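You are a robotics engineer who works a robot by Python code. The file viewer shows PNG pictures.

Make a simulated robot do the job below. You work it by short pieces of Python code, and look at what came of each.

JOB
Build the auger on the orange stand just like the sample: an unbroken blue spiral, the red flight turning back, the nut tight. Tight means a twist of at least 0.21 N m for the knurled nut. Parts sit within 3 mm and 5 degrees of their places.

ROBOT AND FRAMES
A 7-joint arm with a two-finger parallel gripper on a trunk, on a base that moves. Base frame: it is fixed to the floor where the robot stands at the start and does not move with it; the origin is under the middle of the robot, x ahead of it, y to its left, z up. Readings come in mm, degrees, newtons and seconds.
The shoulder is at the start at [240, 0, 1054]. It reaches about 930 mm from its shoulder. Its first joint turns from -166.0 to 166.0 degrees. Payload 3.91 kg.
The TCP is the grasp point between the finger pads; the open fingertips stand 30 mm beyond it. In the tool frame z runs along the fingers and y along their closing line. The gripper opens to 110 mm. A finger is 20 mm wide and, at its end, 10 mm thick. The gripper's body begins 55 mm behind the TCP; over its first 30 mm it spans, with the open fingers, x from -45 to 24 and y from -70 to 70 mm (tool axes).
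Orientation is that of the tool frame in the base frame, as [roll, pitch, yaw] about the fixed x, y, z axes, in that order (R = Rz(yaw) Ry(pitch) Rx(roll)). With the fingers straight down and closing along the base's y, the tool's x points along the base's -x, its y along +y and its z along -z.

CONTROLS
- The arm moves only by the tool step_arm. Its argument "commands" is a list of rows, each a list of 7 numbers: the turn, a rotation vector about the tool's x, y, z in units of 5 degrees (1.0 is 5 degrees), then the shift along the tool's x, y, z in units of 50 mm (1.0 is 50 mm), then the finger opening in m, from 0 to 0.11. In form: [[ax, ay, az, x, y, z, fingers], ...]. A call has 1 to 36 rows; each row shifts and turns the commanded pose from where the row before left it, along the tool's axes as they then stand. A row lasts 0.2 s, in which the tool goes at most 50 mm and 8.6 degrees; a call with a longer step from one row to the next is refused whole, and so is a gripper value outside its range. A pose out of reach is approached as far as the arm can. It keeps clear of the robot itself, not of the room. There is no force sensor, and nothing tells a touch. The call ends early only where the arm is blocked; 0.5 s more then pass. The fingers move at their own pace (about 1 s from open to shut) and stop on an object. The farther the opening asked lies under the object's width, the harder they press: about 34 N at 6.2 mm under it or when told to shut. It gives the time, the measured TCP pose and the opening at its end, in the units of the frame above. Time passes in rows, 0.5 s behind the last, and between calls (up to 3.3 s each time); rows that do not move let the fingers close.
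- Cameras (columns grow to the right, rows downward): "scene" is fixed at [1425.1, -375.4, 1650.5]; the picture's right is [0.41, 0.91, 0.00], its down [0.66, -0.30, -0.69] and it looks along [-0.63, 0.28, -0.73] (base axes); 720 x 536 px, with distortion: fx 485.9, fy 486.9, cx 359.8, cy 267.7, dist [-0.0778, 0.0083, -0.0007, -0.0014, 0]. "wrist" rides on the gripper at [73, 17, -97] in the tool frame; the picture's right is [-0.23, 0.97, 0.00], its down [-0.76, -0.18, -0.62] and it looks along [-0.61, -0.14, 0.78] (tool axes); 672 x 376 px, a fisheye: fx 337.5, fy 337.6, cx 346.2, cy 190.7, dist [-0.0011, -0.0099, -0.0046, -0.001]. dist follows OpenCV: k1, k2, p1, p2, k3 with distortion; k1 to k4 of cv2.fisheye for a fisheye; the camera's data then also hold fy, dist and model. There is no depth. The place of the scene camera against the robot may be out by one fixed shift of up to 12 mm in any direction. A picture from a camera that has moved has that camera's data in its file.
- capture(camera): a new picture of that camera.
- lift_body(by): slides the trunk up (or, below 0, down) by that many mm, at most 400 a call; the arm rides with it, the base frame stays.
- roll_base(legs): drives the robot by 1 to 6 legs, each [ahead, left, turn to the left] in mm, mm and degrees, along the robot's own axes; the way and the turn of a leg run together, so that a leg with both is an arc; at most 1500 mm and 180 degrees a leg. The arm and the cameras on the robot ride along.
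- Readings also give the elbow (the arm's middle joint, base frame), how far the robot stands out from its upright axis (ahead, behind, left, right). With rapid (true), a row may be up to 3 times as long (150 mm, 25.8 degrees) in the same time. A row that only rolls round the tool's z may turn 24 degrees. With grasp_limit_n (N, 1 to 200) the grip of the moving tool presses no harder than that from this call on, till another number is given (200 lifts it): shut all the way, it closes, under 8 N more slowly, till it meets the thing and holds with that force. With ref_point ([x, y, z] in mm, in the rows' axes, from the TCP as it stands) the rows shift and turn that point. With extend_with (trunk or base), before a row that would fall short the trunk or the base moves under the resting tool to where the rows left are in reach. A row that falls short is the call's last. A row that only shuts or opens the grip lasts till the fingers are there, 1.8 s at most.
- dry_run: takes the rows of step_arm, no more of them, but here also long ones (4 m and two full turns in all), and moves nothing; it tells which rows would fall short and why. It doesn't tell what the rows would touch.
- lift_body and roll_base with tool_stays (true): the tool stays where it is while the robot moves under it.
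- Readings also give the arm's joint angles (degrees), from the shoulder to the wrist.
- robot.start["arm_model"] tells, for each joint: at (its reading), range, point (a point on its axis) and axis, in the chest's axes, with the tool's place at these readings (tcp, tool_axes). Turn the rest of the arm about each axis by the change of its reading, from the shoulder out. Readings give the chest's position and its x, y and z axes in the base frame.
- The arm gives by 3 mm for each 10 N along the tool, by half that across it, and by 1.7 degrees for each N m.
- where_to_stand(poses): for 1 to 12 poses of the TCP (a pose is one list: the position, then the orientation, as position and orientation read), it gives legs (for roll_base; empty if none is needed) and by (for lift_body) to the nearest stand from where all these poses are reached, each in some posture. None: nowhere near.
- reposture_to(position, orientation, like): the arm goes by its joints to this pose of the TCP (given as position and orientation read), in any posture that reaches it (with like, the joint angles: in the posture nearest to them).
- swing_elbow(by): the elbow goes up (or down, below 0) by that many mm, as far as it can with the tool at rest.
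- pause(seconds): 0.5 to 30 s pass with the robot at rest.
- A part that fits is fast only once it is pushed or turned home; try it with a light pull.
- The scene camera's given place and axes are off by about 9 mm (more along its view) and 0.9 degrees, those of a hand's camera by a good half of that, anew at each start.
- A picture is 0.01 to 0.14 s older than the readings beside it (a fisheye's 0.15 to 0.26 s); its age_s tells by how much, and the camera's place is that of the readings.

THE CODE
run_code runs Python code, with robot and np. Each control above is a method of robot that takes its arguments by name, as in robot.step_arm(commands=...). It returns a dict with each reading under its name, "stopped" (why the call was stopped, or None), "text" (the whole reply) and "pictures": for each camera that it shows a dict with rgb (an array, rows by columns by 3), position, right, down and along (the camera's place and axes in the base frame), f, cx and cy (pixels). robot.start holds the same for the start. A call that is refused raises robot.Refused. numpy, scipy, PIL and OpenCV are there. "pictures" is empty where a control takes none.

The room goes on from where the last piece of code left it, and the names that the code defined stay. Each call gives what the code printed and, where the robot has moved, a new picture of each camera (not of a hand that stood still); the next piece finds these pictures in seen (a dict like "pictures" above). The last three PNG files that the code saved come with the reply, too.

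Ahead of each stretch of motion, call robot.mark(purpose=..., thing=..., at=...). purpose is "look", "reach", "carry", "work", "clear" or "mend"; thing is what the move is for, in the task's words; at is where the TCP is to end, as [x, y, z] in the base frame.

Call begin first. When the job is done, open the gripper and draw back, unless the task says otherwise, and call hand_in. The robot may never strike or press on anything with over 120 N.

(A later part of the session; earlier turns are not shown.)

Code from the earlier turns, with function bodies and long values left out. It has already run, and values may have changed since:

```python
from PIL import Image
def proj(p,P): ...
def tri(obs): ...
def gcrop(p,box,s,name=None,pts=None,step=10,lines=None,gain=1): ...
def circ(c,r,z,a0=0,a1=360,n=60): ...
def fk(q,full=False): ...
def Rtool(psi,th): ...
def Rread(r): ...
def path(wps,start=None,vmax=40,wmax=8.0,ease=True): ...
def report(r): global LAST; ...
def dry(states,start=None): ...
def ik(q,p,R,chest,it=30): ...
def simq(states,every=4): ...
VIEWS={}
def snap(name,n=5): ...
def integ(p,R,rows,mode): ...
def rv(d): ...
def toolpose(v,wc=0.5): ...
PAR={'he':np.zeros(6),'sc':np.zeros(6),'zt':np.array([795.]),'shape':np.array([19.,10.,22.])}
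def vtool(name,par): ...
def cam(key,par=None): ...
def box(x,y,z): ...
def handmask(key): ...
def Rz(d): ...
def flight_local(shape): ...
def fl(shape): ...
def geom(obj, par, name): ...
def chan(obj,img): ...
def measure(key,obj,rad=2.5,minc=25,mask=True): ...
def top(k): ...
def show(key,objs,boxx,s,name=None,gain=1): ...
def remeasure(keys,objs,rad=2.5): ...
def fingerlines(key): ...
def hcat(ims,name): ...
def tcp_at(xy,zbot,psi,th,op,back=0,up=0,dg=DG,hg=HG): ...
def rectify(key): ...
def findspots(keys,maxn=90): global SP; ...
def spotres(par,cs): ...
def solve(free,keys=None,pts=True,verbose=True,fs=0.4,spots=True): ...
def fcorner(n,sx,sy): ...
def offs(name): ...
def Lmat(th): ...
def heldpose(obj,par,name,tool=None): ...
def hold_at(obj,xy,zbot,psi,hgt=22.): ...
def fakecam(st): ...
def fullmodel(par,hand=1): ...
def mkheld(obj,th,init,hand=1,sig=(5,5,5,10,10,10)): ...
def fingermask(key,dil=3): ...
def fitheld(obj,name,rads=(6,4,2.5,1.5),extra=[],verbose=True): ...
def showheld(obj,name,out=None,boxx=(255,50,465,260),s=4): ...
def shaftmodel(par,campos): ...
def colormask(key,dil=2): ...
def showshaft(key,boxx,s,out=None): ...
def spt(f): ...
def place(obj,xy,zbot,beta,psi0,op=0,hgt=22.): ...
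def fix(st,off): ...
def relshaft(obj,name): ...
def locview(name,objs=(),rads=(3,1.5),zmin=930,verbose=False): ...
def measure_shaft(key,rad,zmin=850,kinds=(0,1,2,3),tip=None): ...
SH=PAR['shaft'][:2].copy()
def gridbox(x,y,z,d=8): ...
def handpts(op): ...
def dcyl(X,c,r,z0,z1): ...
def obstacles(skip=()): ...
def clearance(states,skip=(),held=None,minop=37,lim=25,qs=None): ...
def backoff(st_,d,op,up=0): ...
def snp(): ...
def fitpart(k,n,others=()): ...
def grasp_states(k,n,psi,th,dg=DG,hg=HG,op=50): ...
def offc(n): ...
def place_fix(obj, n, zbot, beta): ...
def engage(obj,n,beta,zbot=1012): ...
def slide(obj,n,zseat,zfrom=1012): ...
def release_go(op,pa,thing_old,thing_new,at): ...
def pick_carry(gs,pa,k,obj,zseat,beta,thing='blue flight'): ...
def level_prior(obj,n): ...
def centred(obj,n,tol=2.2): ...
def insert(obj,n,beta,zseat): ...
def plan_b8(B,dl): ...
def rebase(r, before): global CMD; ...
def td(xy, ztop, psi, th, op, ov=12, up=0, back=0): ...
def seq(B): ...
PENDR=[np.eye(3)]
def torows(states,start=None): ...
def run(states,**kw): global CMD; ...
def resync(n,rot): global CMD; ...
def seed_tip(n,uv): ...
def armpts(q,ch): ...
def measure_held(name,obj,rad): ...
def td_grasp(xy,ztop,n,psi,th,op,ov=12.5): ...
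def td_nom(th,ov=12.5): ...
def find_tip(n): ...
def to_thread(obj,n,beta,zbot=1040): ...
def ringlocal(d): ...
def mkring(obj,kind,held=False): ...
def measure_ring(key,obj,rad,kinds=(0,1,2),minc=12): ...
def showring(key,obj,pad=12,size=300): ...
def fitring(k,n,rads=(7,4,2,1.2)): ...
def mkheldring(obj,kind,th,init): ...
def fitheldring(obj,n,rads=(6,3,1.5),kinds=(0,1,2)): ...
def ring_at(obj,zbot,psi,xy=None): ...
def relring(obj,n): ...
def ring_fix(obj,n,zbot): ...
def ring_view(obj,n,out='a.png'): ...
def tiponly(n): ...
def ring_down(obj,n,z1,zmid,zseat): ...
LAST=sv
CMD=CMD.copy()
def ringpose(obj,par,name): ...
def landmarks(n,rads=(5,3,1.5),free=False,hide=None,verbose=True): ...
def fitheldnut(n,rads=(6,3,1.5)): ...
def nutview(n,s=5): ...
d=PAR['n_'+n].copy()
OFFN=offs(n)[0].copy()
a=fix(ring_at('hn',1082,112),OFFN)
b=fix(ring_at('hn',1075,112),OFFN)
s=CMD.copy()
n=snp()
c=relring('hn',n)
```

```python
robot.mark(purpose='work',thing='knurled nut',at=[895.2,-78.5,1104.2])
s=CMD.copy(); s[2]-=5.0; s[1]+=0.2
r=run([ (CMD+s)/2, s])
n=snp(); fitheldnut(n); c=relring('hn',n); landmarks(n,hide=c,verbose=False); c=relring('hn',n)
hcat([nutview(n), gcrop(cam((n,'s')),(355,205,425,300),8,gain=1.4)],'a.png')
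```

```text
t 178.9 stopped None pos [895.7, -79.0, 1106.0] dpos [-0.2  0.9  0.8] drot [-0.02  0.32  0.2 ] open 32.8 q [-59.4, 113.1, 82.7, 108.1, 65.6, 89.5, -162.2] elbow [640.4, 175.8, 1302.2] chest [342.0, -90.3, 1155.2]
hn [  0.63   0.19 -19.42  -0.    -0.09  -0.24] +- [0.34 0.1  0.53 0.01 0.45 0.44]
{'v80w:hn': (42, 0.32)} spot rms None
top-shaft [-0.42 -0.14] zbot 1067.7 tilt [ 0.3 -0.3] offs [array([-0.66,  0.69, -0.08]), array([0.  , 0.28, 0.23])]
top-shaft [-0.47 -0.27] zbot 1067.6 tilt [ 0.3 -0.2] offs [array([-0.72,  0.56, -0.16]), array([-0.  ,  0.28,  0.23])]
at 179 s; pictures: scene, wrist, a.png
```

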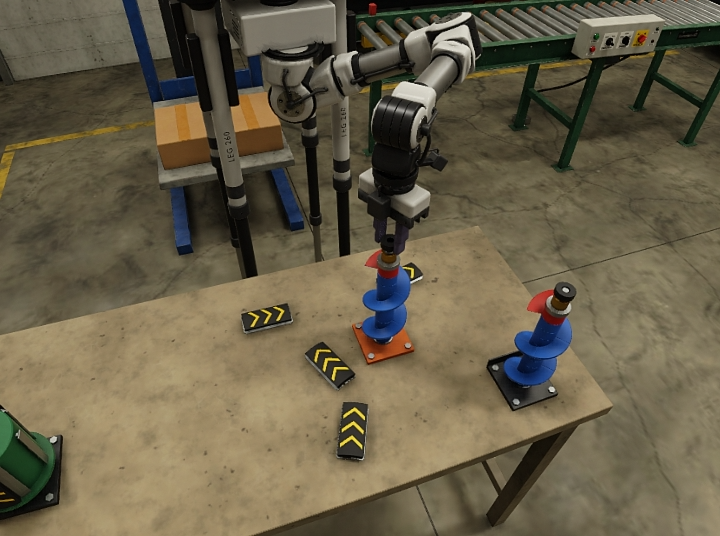

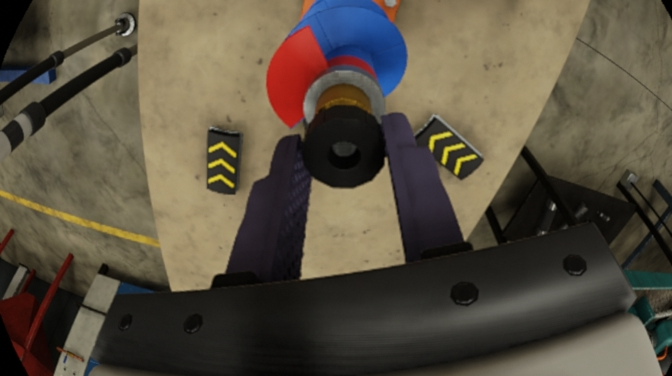

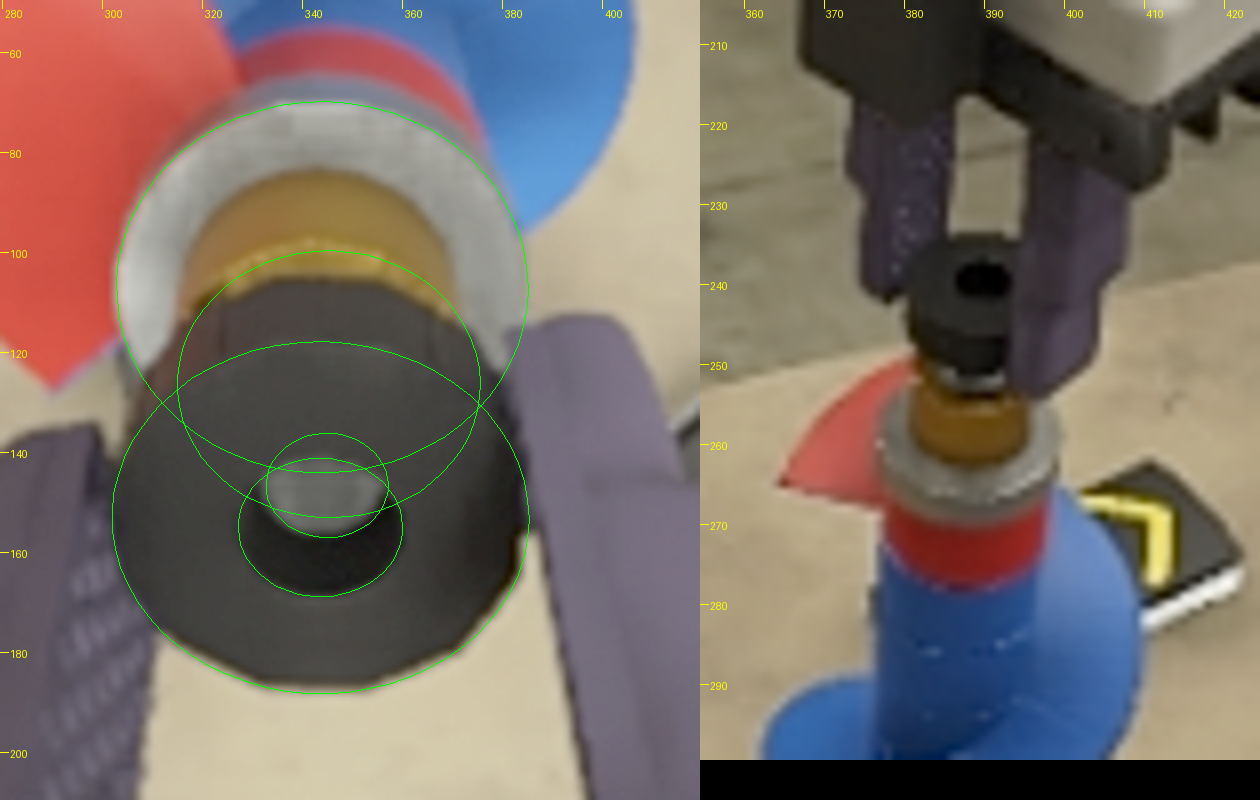

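```python
robot.mark(purpose='work',thing='knurled nut',at=[895.2,-78.5,1102.2])
s=CMD.copy(); s[2]-=3.0; s[0]+=0.2
r=run([ (CMD+s)/2, s])
n=snp(); fitheldnut(n); c=relring('hn',n); landmarks(n,hide=c,verbose=False); c=relring('hn',n)
hcat([nutview(n), gcrop(cam((n,'s')),(355,205,425,300),8,gain=1.4)],'a.png')
```

```text
t 179.4 stopped None pos [895.7, -79.0, 1106.0] dpos [-0.4  0.9  3.8] drot [-0.02  0.32  0.2 ] open 32.8 q [-59.4, 113.1, 82.7, 108.1, 65.7, 89.5, -162.1] elbow [640.4, 175.8, 1302.2] chest [341.9, -90.4, 1155.3]
hn [  0.66   0.15 -19.37   0.    -0.01  -0.24] +- [0.32 0.1  0.51 0.01 0.44 0.44]
{'v81w:hn': (46, 0.35)} spot rms None
top-shaft [-0.41 -0.09] zbot 1067.7 tilt [ 0.3 -0.2] offs [array([-0.88,  0.71,  2.89]), array([-0.01,  0.26,  0.22])]
top-shaft [-0.46 -0.22] zbot 1067.6 tilt [ 0.3 -0.2] offs [array([-0.94,  0.58,  2.79]), array([-0.02,  0.26,  0.22])]
at 179 s; pictures: scene, wrist, a.png
```

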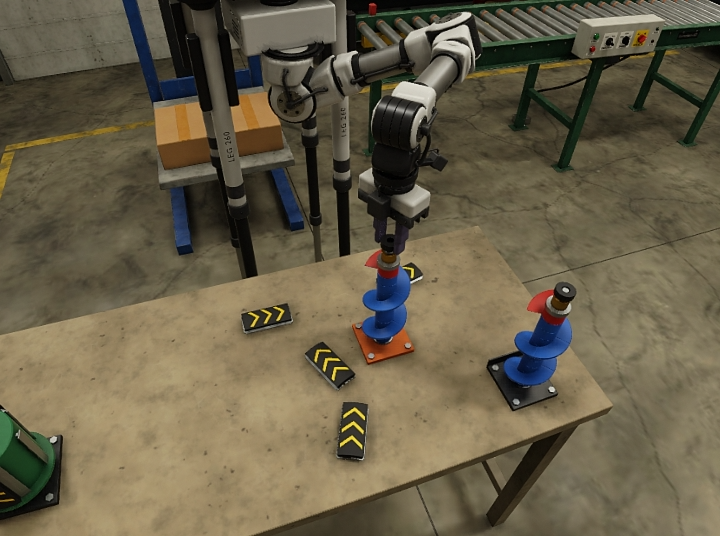

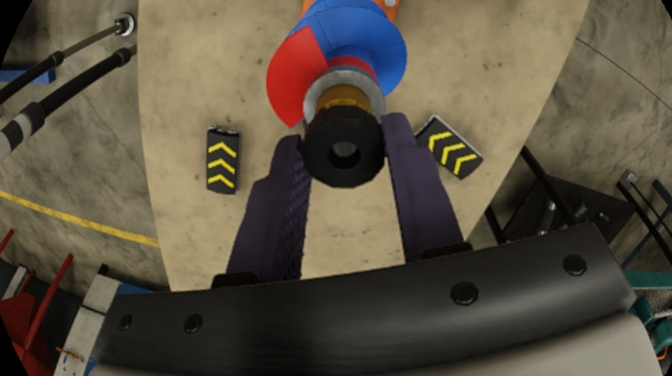

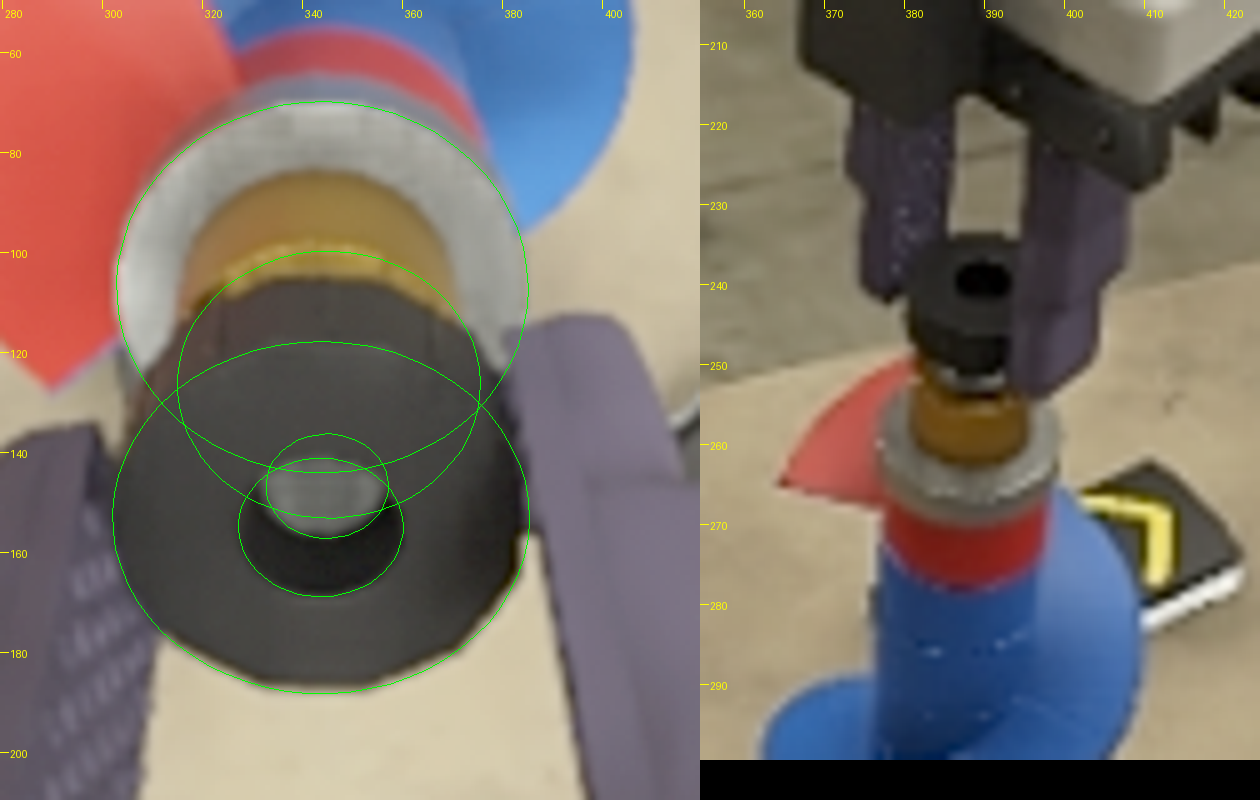

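```python
C0=CMD[:2]+(Rz(CMD[3])@PAR['hn'][:3])[:2]; print(C0,SH)
def stroke(psi1,dz=0,ecc=None,wmax=23.5,op=0,C=None):
    a=CMD.copy(); C=C0 if C is None else C; e=PAR['hn'][:3] if ecc is None else np.array(ecc,float)
    k=int(np.ceil(abs(psi1-a[3])/wmax+1)); w=np.ones(k); 
    if k>=3: w[0]=w[-1]=.5
    u=np.cumsum(w)/w.sum(); out=[]
    for t in u:
        ps=a[3]+(psi1-a[3])*t; out.append(np.r_[C-(Rz(ps)@e)[:2],a[2]+dz*t,ps,0,op])
    return np.array(out)
S=stroke(112-164,dz=0)
print(np.round(torows(S),3))
robot.mark(purpose='work',thing='knurled nut',at=[895.2,-78.5,1104.0])
try:
    r=run(S)
    n=snp(); fitheldnut(n); c=relring('hn',n); landmarks(n,hide=c,verbose=False); c=relring('hn',n)
    hcat([nutview(n), gcrop(cam((n,'s')),(355,205,425,300),8,gain=1.4)],'a.png')
except robot.Refused as e: print('refused',e)
```

```text
[895.72189496 -79.31160572] [895.15903854 -78.5228802 ]
[[ 0.     0.     2.343 -0.    -0.003  0.     0.   ]
 [ 0.     0.     4.686 -0.    -0.006  0.     0.   ]
 [ 0.     0.     4.686 -0.    -0.006  0.     0.   ]
 [ 0.     0.     4.686 -0.    -0.006  0.     0.   ]
 [ 0.     0.     4.686 -0.    -0.006  0.     0.   ]
 [ 0.     0.     4.686 -0.    -0.006  0.     0.   ]
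 [ 0.     0.     4.686 -0.    -0.006  0.     0.   ]
 [ 0.     0.     2.343 -0.    -0.003  0.     0.   ]]
t 181.4 stopped None pos [893.9, -77.7, 1105.7] dpos [-1.3  1.2  3.5] drot [0.22 0.04 0.3 ] open 32.8 q [-57.7, 102.8, 75.6, 108.4, 73.1, 99.5, -1.9] elbow [656.1, 187.9, 1242.9] chest [342.8, -89.8, 1153.3]
hn [  1.04   0.09 -18.62   0.    -0.01  -0.2 ] +- [0.34 0.1  0.53 0.01 0.45 0.45]
{'v82w:hn': (42, 0.34)} spot rms None
top-shaft [-0.5   0.36] zbot 1068.9 tilt [-0.1  0. ] offs [array([-1.25,  1.43,  3.31]), array([0.15, 0.04, 0.36])]
top-shaft [-0.15 -0.35] zbot 1068.8 tilt [-0.1  0.1] offs [array([-0.89,  0.74,  3.17]), array([0.11, 0.04, 0.36])]
at 181 s; pictures: scene, wrist, a.png
```

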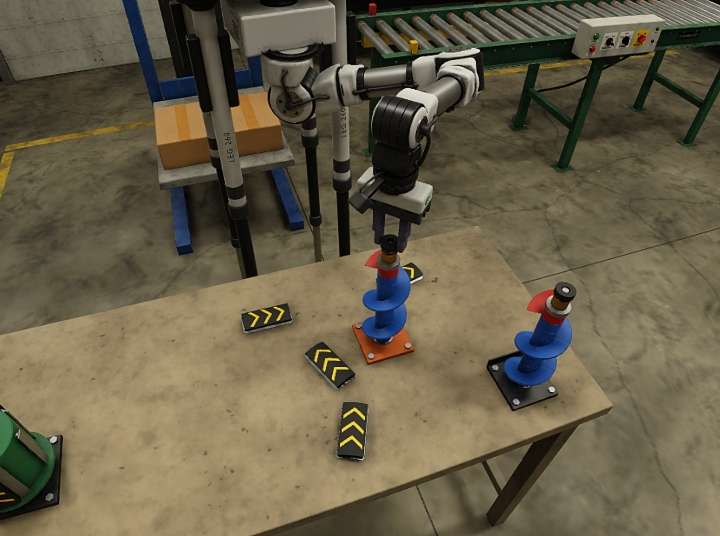

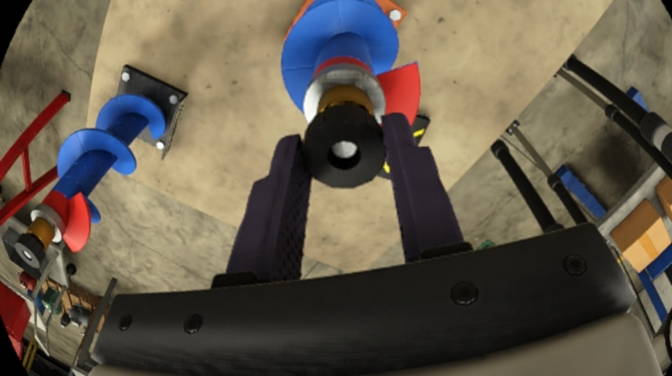

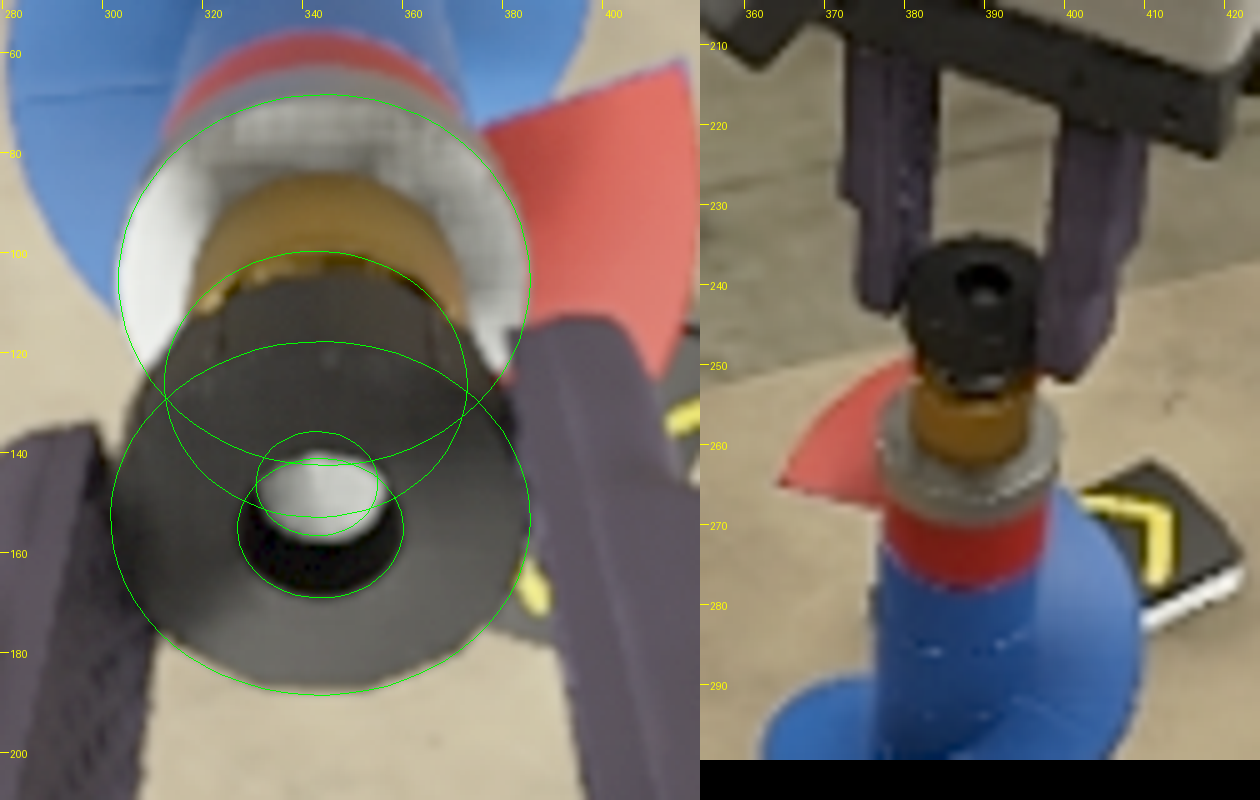

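```python
print(LAST["joints allow a turn about the tool's z of"])
ims=[gcrop(cam((k,'s')),(372,226,406,268),16,gain=1.8,step=5) for k in ('v79','v81','v82')]
hcat(ims,'a.png')
for k in ('v78','v79','v80','v81','v82'):
    g=cam((k,'s'))['rgb'].astype(float).mean(2)
    col=g[226:240,387:392].mean(1)
    hi=col[:3].mean(); lo=col[-5:-2].min()
    print(k,col.round(0), 'edge', 226-0.5+np.clip((col[:11]-lo)/(hi-lo),0,1.0).sum())
```

```text
[170.0, -180.0]
v78 [90. 89. 88. 90. 98. 15. 16. 21. 17.  6.  1.  1.  2.  9.] edge 231.30287009063443
v79 [91. 90. 88. 89. 88. 90. 82. 11. 18. 21. 12.  3.  1.  1.] edge 232.9523076923077
v80 [90. 90. 89. 89. 88. 87. 93. 87. 26. 17. 21. 20.  3.  0.] edge 233.55968778696052
v81 [90. 90. 88. 89. 87. 86. 93. 86. 26. 17. 21. 20.  2.  0.] edge 233.53564843269822
v82 [89. 88. 86. 86. 86. 85. 90. 93. 49. 13. 19. 22.  5.  1.] edge 233.97777119146414
at 181 s; pictures: a.png
```

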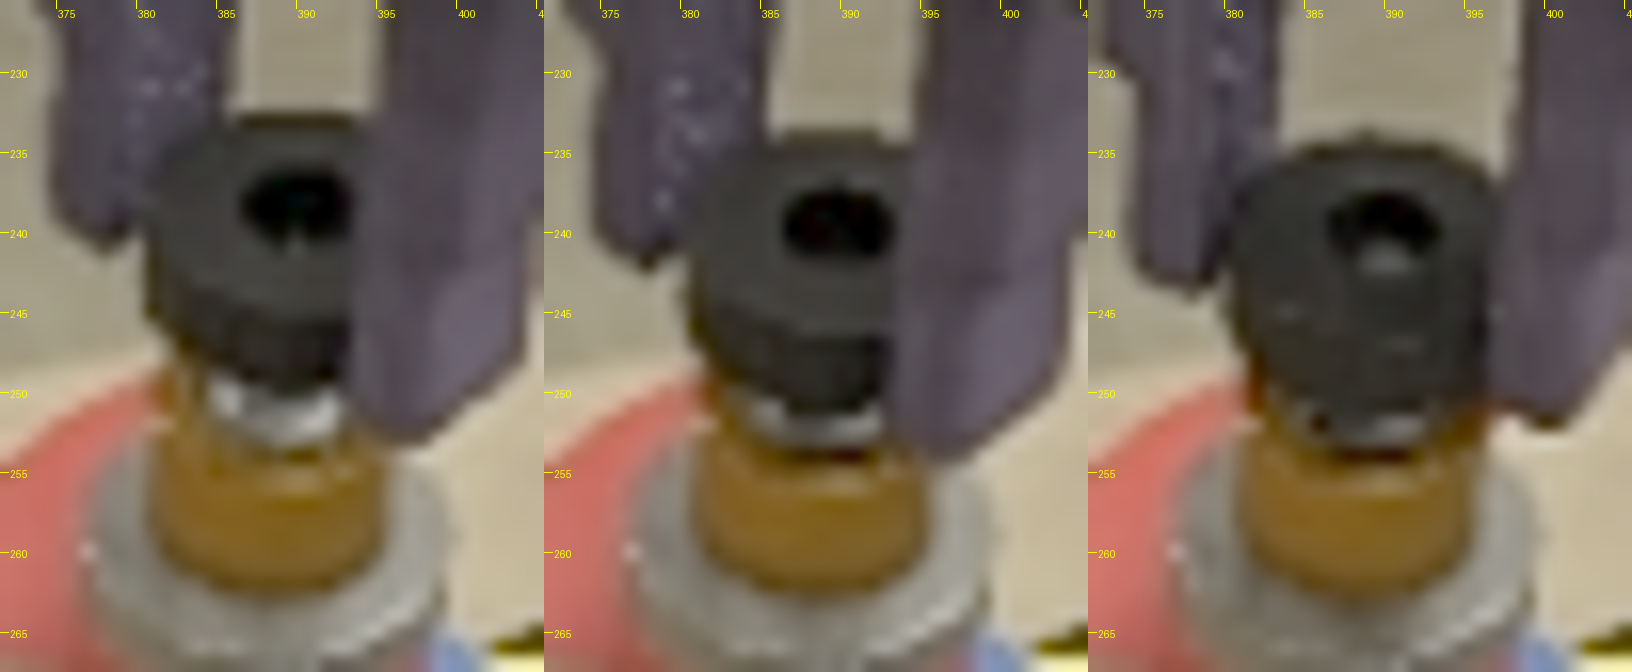

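```python
PAR['hn'][:3]=[0.7,0.15,-19.3]
S=stroke(CMD[3]-162,dz=-0.3)
print(dry(S))
robot.mark(purpose='work',thing='knurled nut',at=[895.2,-78.5,1103.5])
r=run(S)
n=snp(); fitheldnut(n); c=relring('hn',n); landmarks(n,hide=c,verbose=False); c=relring('hn',n)
hcat([nutview(n), gcrop(cam((n,'s')),(372,226,406,268),16,gain=1.8,step=5)],'a.png')
def sedge(k):
    g=cam((k,'s'))['rgb'].astype(float).mean(2); col=g[226:241,387:392].mean(1); return col.round(0)
print(sedge(n),LAST["joints allow a turn about the tool's z of"])
```

```text
every row is in reach
t 183.6 stopped None pos [895.3, -77.7, 1105.2] dpos [-1.1  1.9  3.3] drot [-0.08  0.06  0.1 ] open 32.8 q [-56.7, 99.5, 73.8, 108.2, 75.5, 102.0, 159.5] elbow [664.6, 187.2, 1225.3] chest [341.8, -90.6, 1155.0]
hn [  0.79   0.06 -19.01   0.     0.04  -0.35] +- [0.33 0.1  0.52 0.01 0.45 0.44]
{'v83w:hn': (44, 0.28)} spot rms None
top-shaft [-0.9   0.44] zbot 1067.5 tilt [ 0.4 -0.1] offs [array([-1.39,  1.15,  2.64]), array([-0.11,  0.12,  0.15])]
top-shaft [-0.49  0.32] zbot 1067.4 tilt [ 0.4 -0. ] offs [array([-1.  ,  1.03,  2.55]), array([-0.11,  0.11,  0.15])]
[90. 88. 87. 87. 86. 85. 89. 97. 68. 17. 23. 27. 14.  1.  1.] [10.0, -340.0]
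at 184 s; pictures: scene, wrist, a.png
```

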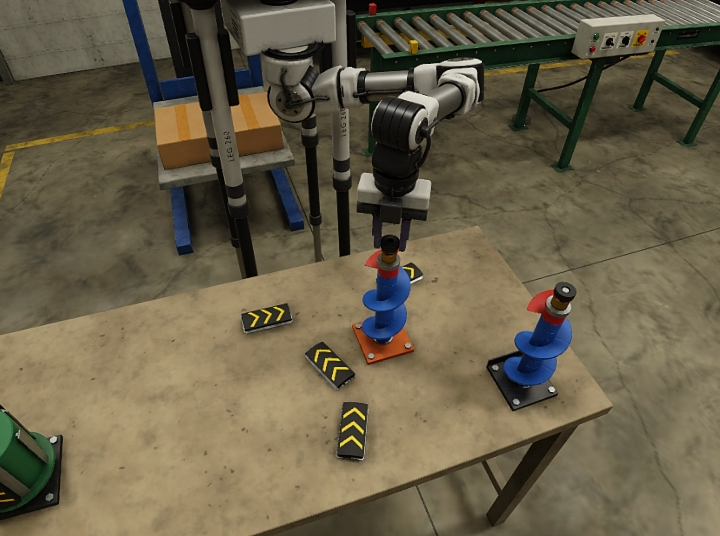

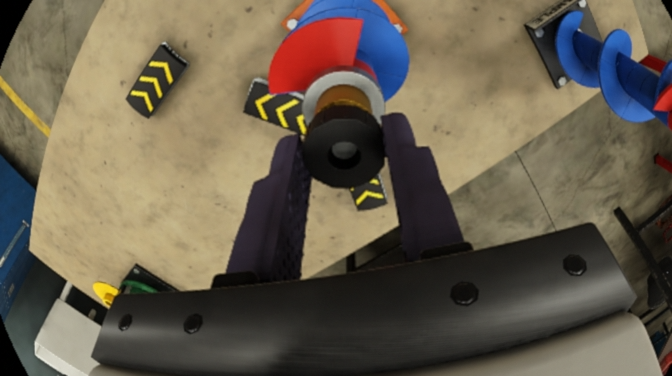

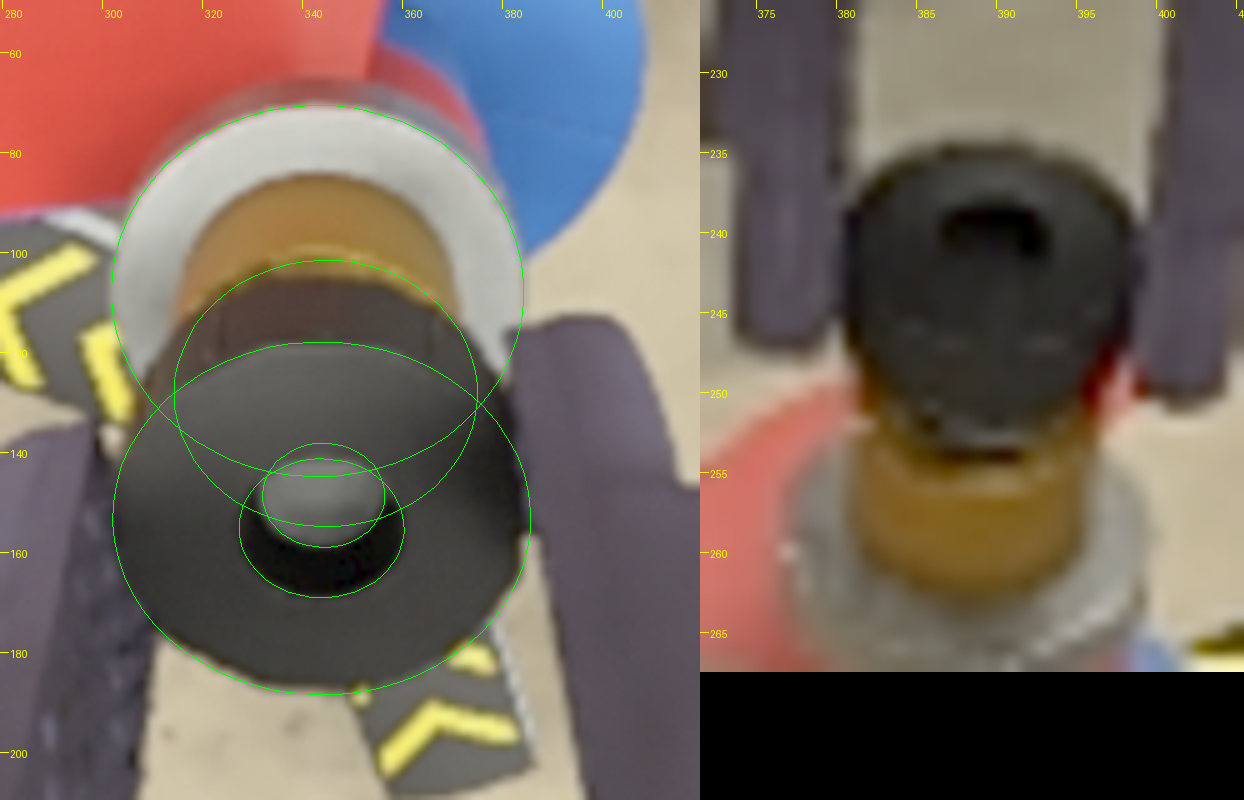

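```python
PSI_END=CMD[3]; print(CMD)
o=CMD.copy(); o[5]=44
keep=CMD.copy()
CMD=o.copy(); S=stroke(PSI_END+330,dz=1.0,ecc=[0,0,0],op=44); CMD=keep
S=np.vstack([o,S]); print(dry(S))
robot.mark(purpose='work',thing='knurled nut',at=[895.2,-78.5,1102.5])
r=run(S)
n=snp(); landmarks(n,hide=np.r_[SH,1084],verbose=False); print(offs(n))
cm=cam((n,'w'))
hcat([gcrop(cm,(280,50,420,210),5,gain=1.9,step=20,lines=[proj(cm,circ(SH,5,1079.5)),proj(cm,circ(SH,6.5,1084)),proj(cm,circ(SH,16.5,1084))]), gcrop(cam((n,'s')),(372,226,406,268),16,gain=1.8,step=5)],'a.png')
print(sedge(n),LAST["joints allow a turn about the tool's z of"])
```

```text
[ 896.3861002   -79.57868512 1101.9432601  -214.            0.
    0.        ]
every row is in reach
t 187.6 stopped None pos [896.2, -77.5, 1103.6] dpos [0.5 1.8 0.7] drot [-0.13  0.05  0.5 ] open 44.5 q [-59.8, 113.3, 82.9, 108.5, 65.6, 89.0, -166.2] elbow [637.1, 178.0, 1303.2] chest [342.8, -90.4, 1154.3]
(array([-1.07240991,  1.64832317,  0.52196469]), array([-0.08564044,  0.14344931,  0.56256003]))
[89. 88. 86. 87. 86. 85. 89. 97. 67. 13. 20. 23. 14.  2.  1.] [340.0, -10.0]
at 188 s; pictures: scene, wrist, a.png
```

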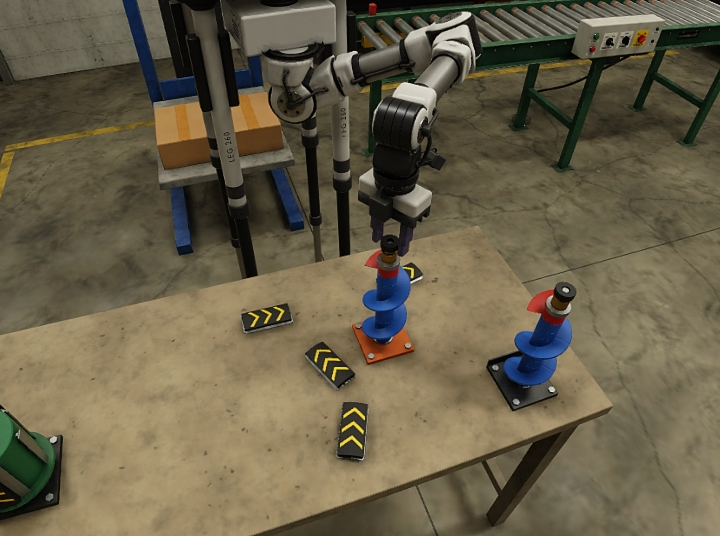

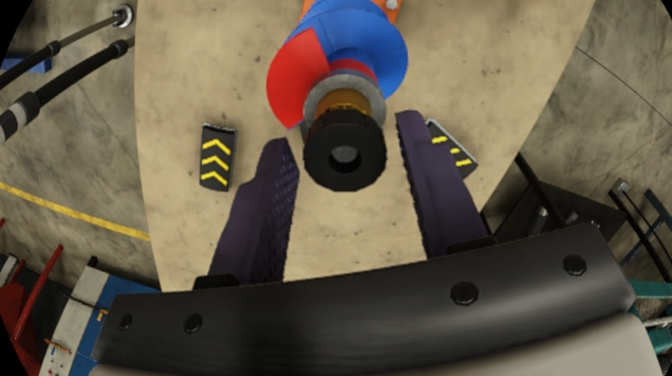

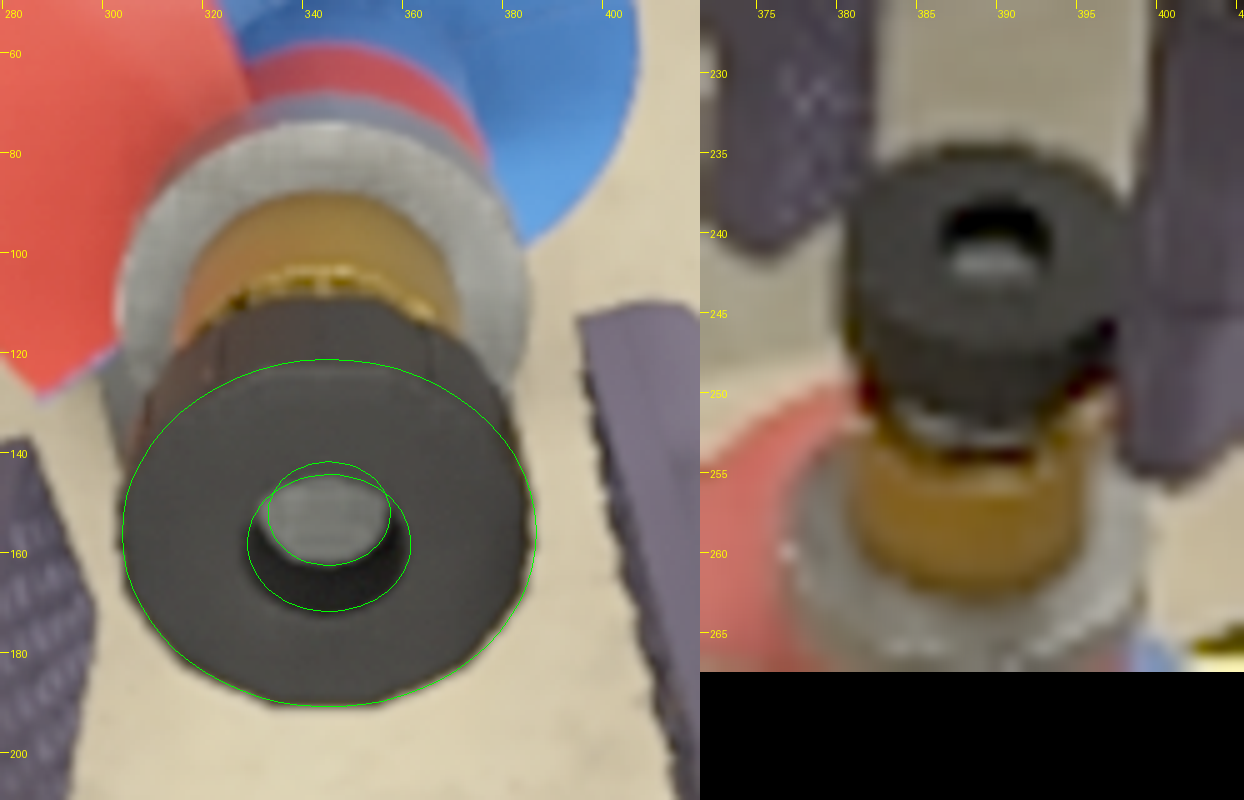

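```python
C0=C0+np.array([0.3,-0.5])
o=CMD.copy(); o[5]=0
keep=CMD.copy(); CMD=o.copy(); S=stroke(o[3]-330,dz=-1.6,ecc=[0,0,0],op=0); CMD=keep
# ease the small centring shift in over the first rows
for i in range(3): S[i,:2]=o[:2]+(S[i,:2]-o[:2])*(i+1)/4
S=np.vstack([o,S]); print(dry(S))
robot.mark(purpose='work',thing='knurled nut',at=[895.2,-78.5,1101.5])
r=run(S,grasp_limit_n=20)
def look(ztop):
    global n
    n=snp(); landmarks(n,hide=np.r_[SH,ztop],verbose=False); print(n,offs(n))
    cm=cam((n,'w'))
    hcat([gcrop(cm,(280,50,420,210),5,gain=1.9,step=20,lines=[proj(cm,circ(SH,5,1079.5)),proj(cm,circ(SH,6.5,ztop)),proj(cm,circ(SH,16.5,ztop))]), gcrop(cam((n,'s')),(372,226,406,268),16,gain=1.8,step=5)],'a.png')
    print(sedge(n),LAST["joints allow a turn about the tool's z of"])
look(1082.4)
```

```text
every row is in reach
t 192.3 stopped None pos [894.8, -78.0, 1101.9] dpos [-1.2  1.8  0.6] drot [ 0.11  0.17 -0.2 ] open 32.8 q [-57.2, 101.6, 74.9, 108.3, 73.9, 100.5, 160.2] elbow [661.8, 186.9, 1233.2] chest [342.1, -90.4, 1152.1]
v85 (array([-1.79082685,  1.83501157, -0.08071038]), array([ 0.0809083 ,  0.19942591, -0.16522322]))
[91. 89. 87. 87. 86. 85. 88. 92. 97. 52. 18. 24. 27.  7.  0.] [10.0, -340.0]
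at 192 s; pictures: scene, wrist, a.png
```

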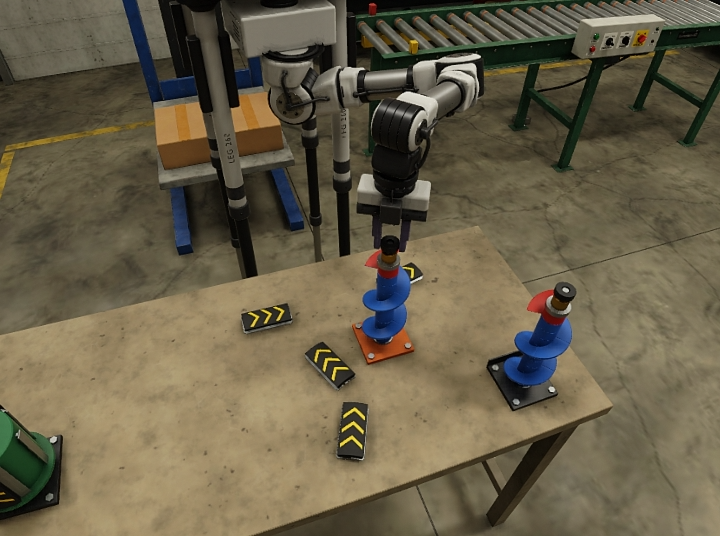

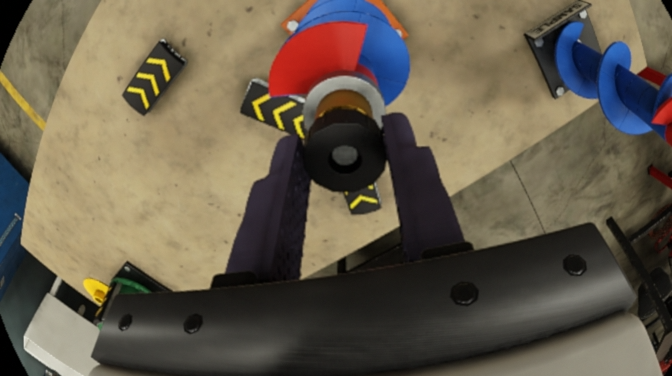

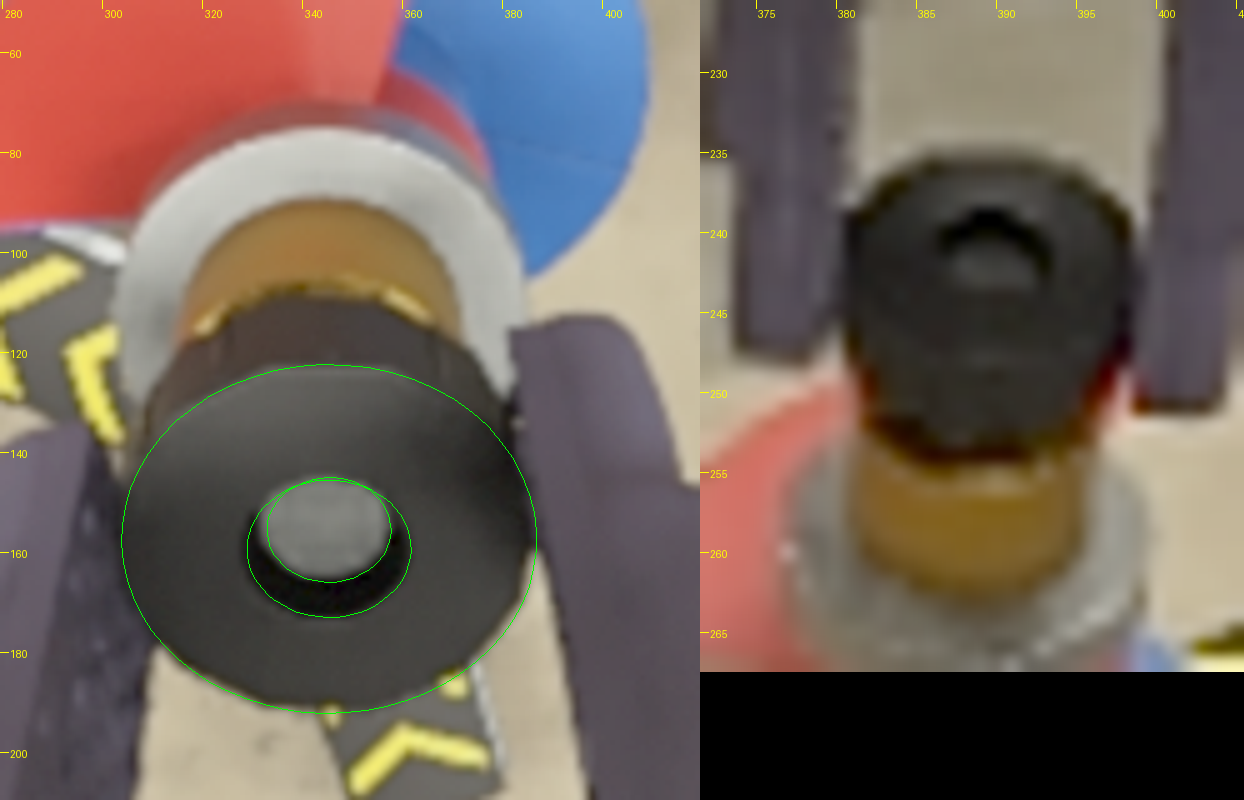

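```python
def cycle(back,fwd,dz,**kw):
    global CMD
    keep=CMD.copy()
    o=CMD.copy(); o[5]=44; CMD=o.copy(); A=stroke(o[3]+back,dz=0,ecc=[0,0,0],op=44)
    c_=A[-1].copy(); c_[5]=0; CMD=c_.copy(); B=stroke(c_[3]-fwd,dz=dz,ecc=[0,0,0],op=0)
    CMD=keep; return np.vstack([o,A,c_,B])
S=cycle(330,330,-1.6); print(len(S),dry(S))
robot.mark(purpose='work',thing='knurled nut',at=[895.2,-78.5,1100.0])
r=run(S)
look(1080.8)
```

```text
34 every row is in reach
t 201.3 stopped None pos [895.3, -78.6, 1101.0] dpos [-0.7  1.2  1.3] drot [ 0.11  0.17 -0.  ] open 32.8 q [-56.5, 99.0, 73.7, 108.4, 75.9, 102.6, 159.3] elbow [664.8, 186.2, 1221.6] chest [342.1, -90.3, 1153.7]
v86 (array([-1.21130871,  1.43611879,  0.33384932]), array([0.16963468, 0.2771359 , 0.02171032]))
[96. 90. 87. 87. 86. 85. 88. 91. 95. 91. 35. 19. 24. 22.  3.] [10.0, -340.0]
at 201 s; pictures: scene, wrist, a.png
```

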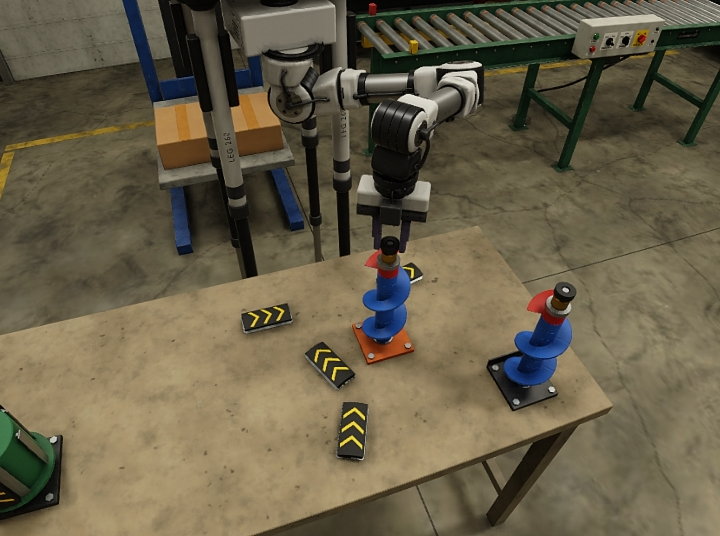

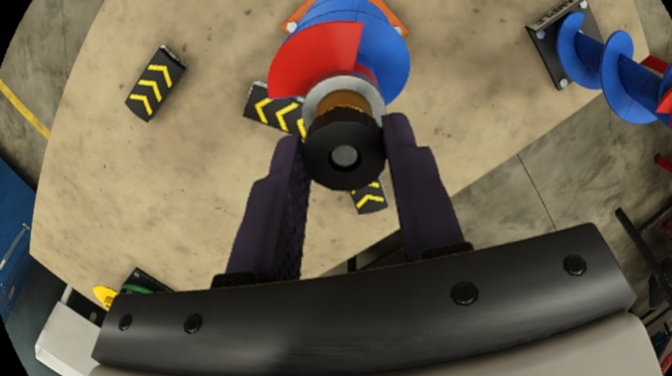

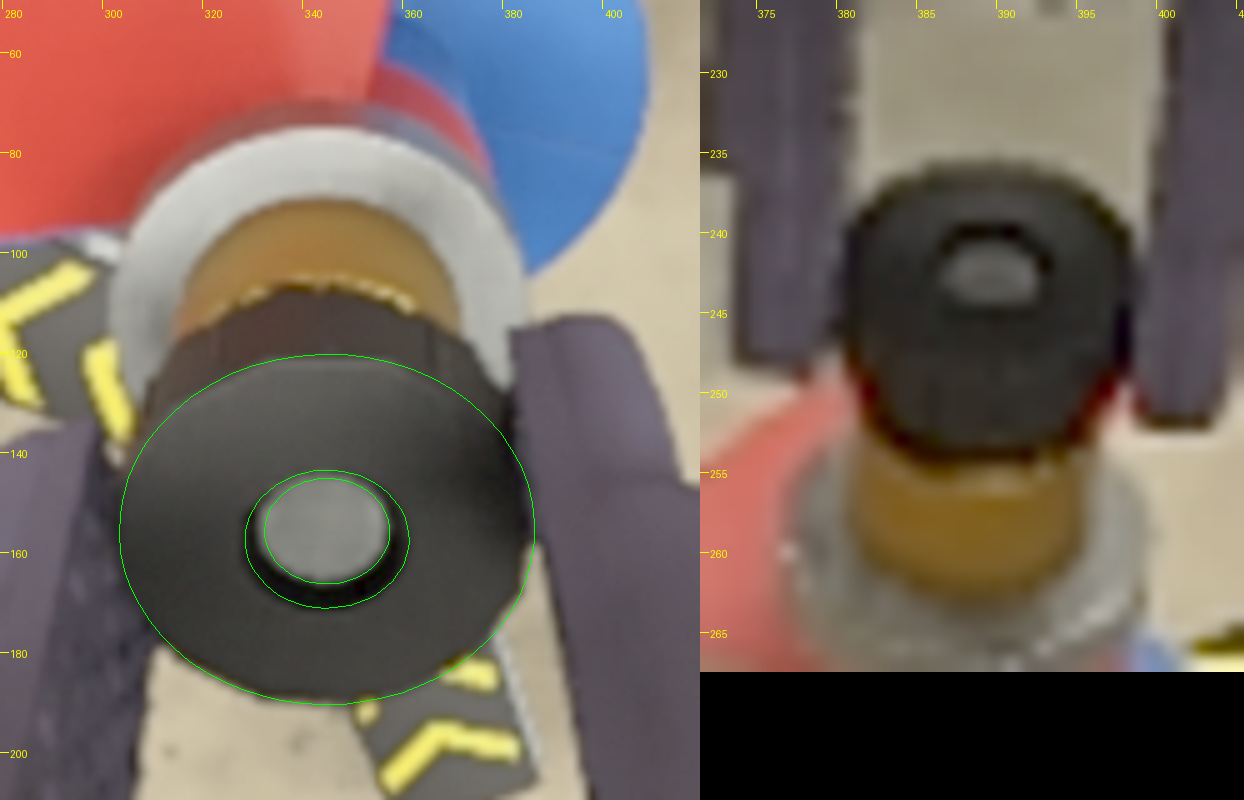

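```python
from scipy.ndimage import map_coordinates
def facet(n,ztop,plot=False):
    cm=cam((n,'w')); g=cm['rgb'].astype(float).mean(2); p,R=vtool(n,PAR)
    # tool-fixed polar frame on the nut's top face; angle 0 = away from the camera (-x of tool)
    ex=-R[:,0].copy(); ex[2]=0; ex/=np.linalg.norm(ex); ey=np.cross([0,0,1],ex)
    A=np.radians(np.arange(-62,62,1.0)); rr=np.arange(14,20,0.05); out=[]
    for a in A:
        X=np.r_[SH,ztop]+np.outer(rr,np.cos(a+np.radians(AOFF))*ex+np.sin(a+np.radians(AOFF))*ey); uv=proj(cm,X); v=map_coordinates(g,[uv[:,1],uv[:,0]],order=3)
        d=np.gradient(v); i=np.argmax(d); w=np.clip(d[max(i-10,0):i+11],0,None)**2; out.append(((rr[max(i-10,0):i+11]*w).sum()/w.sum(),d[i]))
    out=np.array(out); w=(out[:,1]>0.55*np.percentile(out[:,1],80))*1.0
    best=[]
    for ph in np.arange(0,30,0.25):
        t=(np.degrees(A)+AOFF-ph+15)%30-15; m=16.5/np.cos(np.radians(t))
        M=np.c_[np.ones_like(A),np.cos(A),np.sin(A)]; c=np.linalg.lstsq(M*w[:,None],(out[:,0]-m)*w,rcond=None)[0]; e=(out[:,0]-m-M@c)
        best.append(((np.minimum(e**2,.3**2)*w).sum()/w.sum(),ph))
    b=min(best); return b[1],round(float(np.sqrt(b[0])),3),round(float(np.sqrt(max(best)[0])),3),int(w.sum())
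for AOFF in (-13,13):
  print(AOFF)
  for k,z in (('v81',1085.6),('v82',1084.9),('v83',1084.1),('v84',1084.1),('v85',1082.5),('v86',1081)):
    print(k,facet(k,z),VIEWS[k]['cmd'][3],offs(k)[1][2].round(2))
```

```text
-13
v81 (np.float64(11.75), 0.121, 0.236, 113) 112.0 0.22
v82 (np.float64(13.75), 0.108, 0.238, 101) -52.0 0.36
v83 (np.float64(15.0), 0.206, 0.254, 89) -214.0 0.15
v84 (np.float64(15.5), 0.071, 0.239, 124) 116.0 0.56
v85 (np.float64(17.0), 0.263, 0.288, 98) -214.0 -0.17
v86 (np.float64(13.25), 0.197, 0.227, 82) -214.0 0.02
13
v81 (np.float64(12.5), 0.126, 0.239, 124) 112.0 0.22
v82 (np.float64(13.75), 0.169, 0.235, 108) -52.0 0.36
v83 (np.float64(14.75), 0.237, 0.257, 99) -214.0 0.15
v84 (np.float64(15.25), 0.072, 0.235, 124) 116.0 0.56
v85 (np.float64(17.5), 0.254, 0.281, 101) -214.0 -0.17
v86 (np.float64(9.25), 0.192, 0.234, 91) -214.0 0.02
at 201 s; pictures: none, as the robot has not moved
```

```python
AOFF=-13
S=cycle(330,130,-0.6); print(len(S),dry(S))
robot.mark(purpose='work',thing='knurled nut',at=[895.2,-78.5,1099.5])
r=run(S)
look(1080.3); print(facet(n,1080.3))
```

```text
25 every row is in reach
t 208.5 stopped None pos [894.2, -78.2, 1099.2] dpos [-1.8  1.6  0.1] drot [0.22 0.46 0.5 ] open 32.9 q [-57.8, 103.2, 77.0, 108.6, 72.9, 98.2, -40.0] elbow [658.2, 188.7, 1242.8] chest [342.7, -90.5, 1155.5]
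v87 (array([-1.1125725 ,  1.15768333, -0.24677449]), array([0.2114771 , 0.37377467, 0.54668558]))
[ 89.  88.  86.  87.  85.  85.  88.  91.  93. 101.  38.  14.  20.  19.
   7.] [210.0, -140.0]
(np.float64(15.5), 0.089, 0.237, 113)
at 209 s; pictures: scene, wrist, a.png
```

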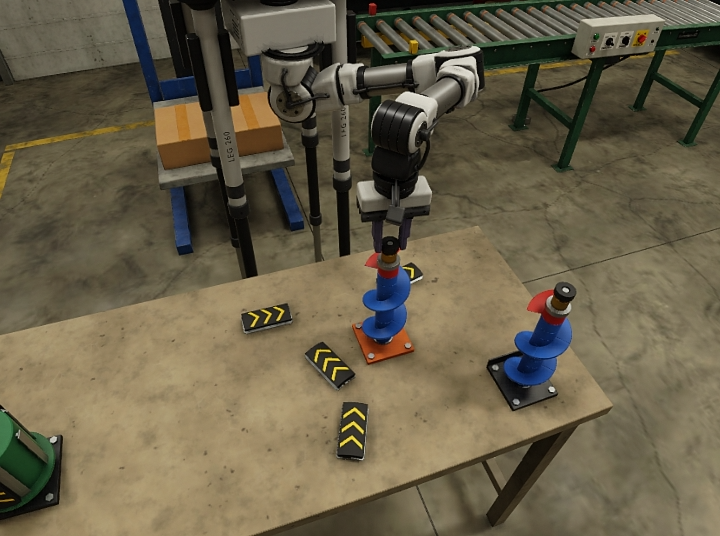

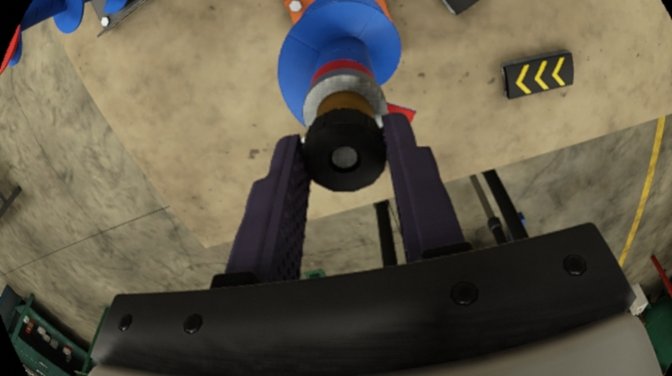

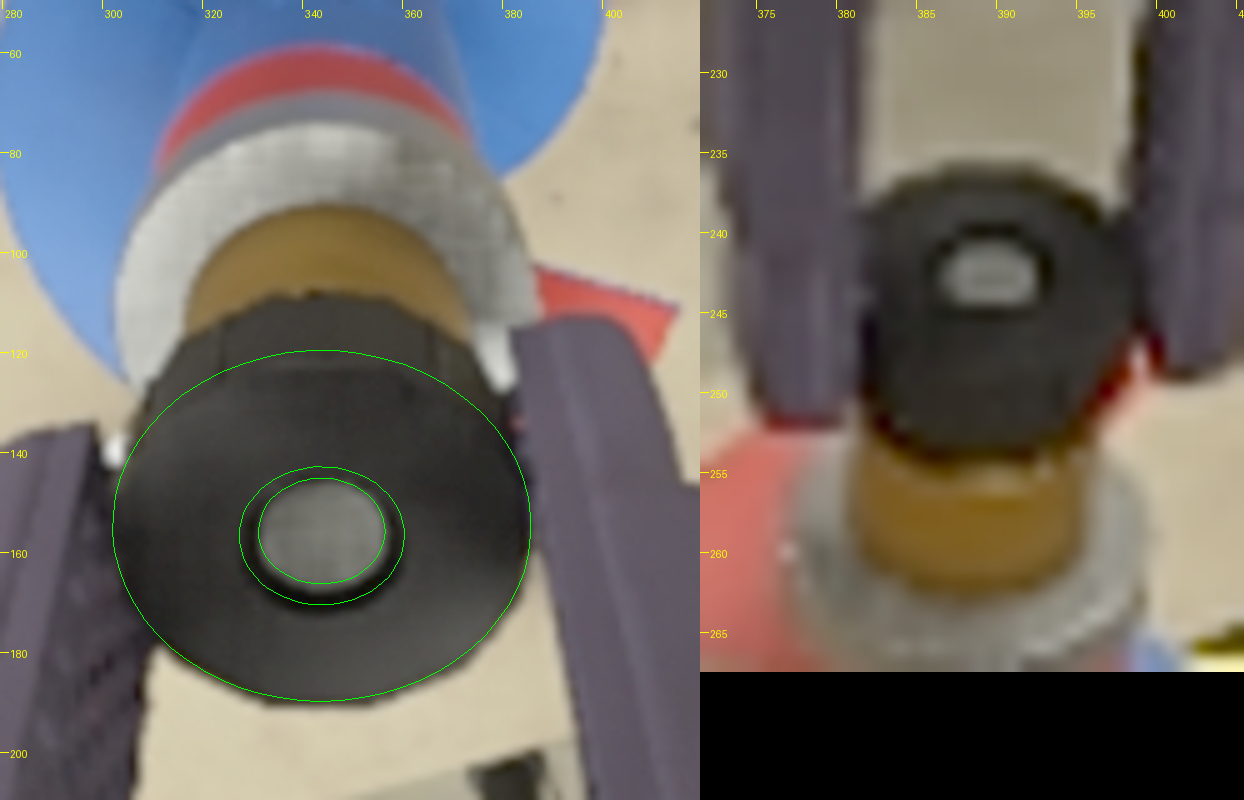

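```python
S=stroke(CMD[3]-45,dz=-0.2,ecc=[0,0,0],op=0,wmax=16)
robot.mark(purpose='work',thing='knurled nut',at=[895.2,-78.5,1099.0])
r=run(S)
look(1080.2); print(facet(n,1080.2))
```

```text
t 209.7 stopped None pos [894.4, -77.8, 1099.0] dpos [-1.6  2.   0.1] drot [0.24 0.38 0.4 ] open 32.9 q [-57.7, 102.8, 76.4, 108.6, 73.2, 98.8, 5.0] elbow [660.7, 185.1, 1239.3] chest [343.0, -89.1, 1153.3]
v88 (array([-2.26535841,  3.08754945,  0.77604321]), array([0.29850514, 0.36808751, 0.41628926]))
[ 88.  87.  86.  87.  86.  85.  89.  90.  94. 102.  40.  12.  17.  17.
   9.] [170.0, -180.0]
(np.float64(14.5), 0.138, 0.207, 86)
at 210 s; pictures: scene, wrist, a.png
```

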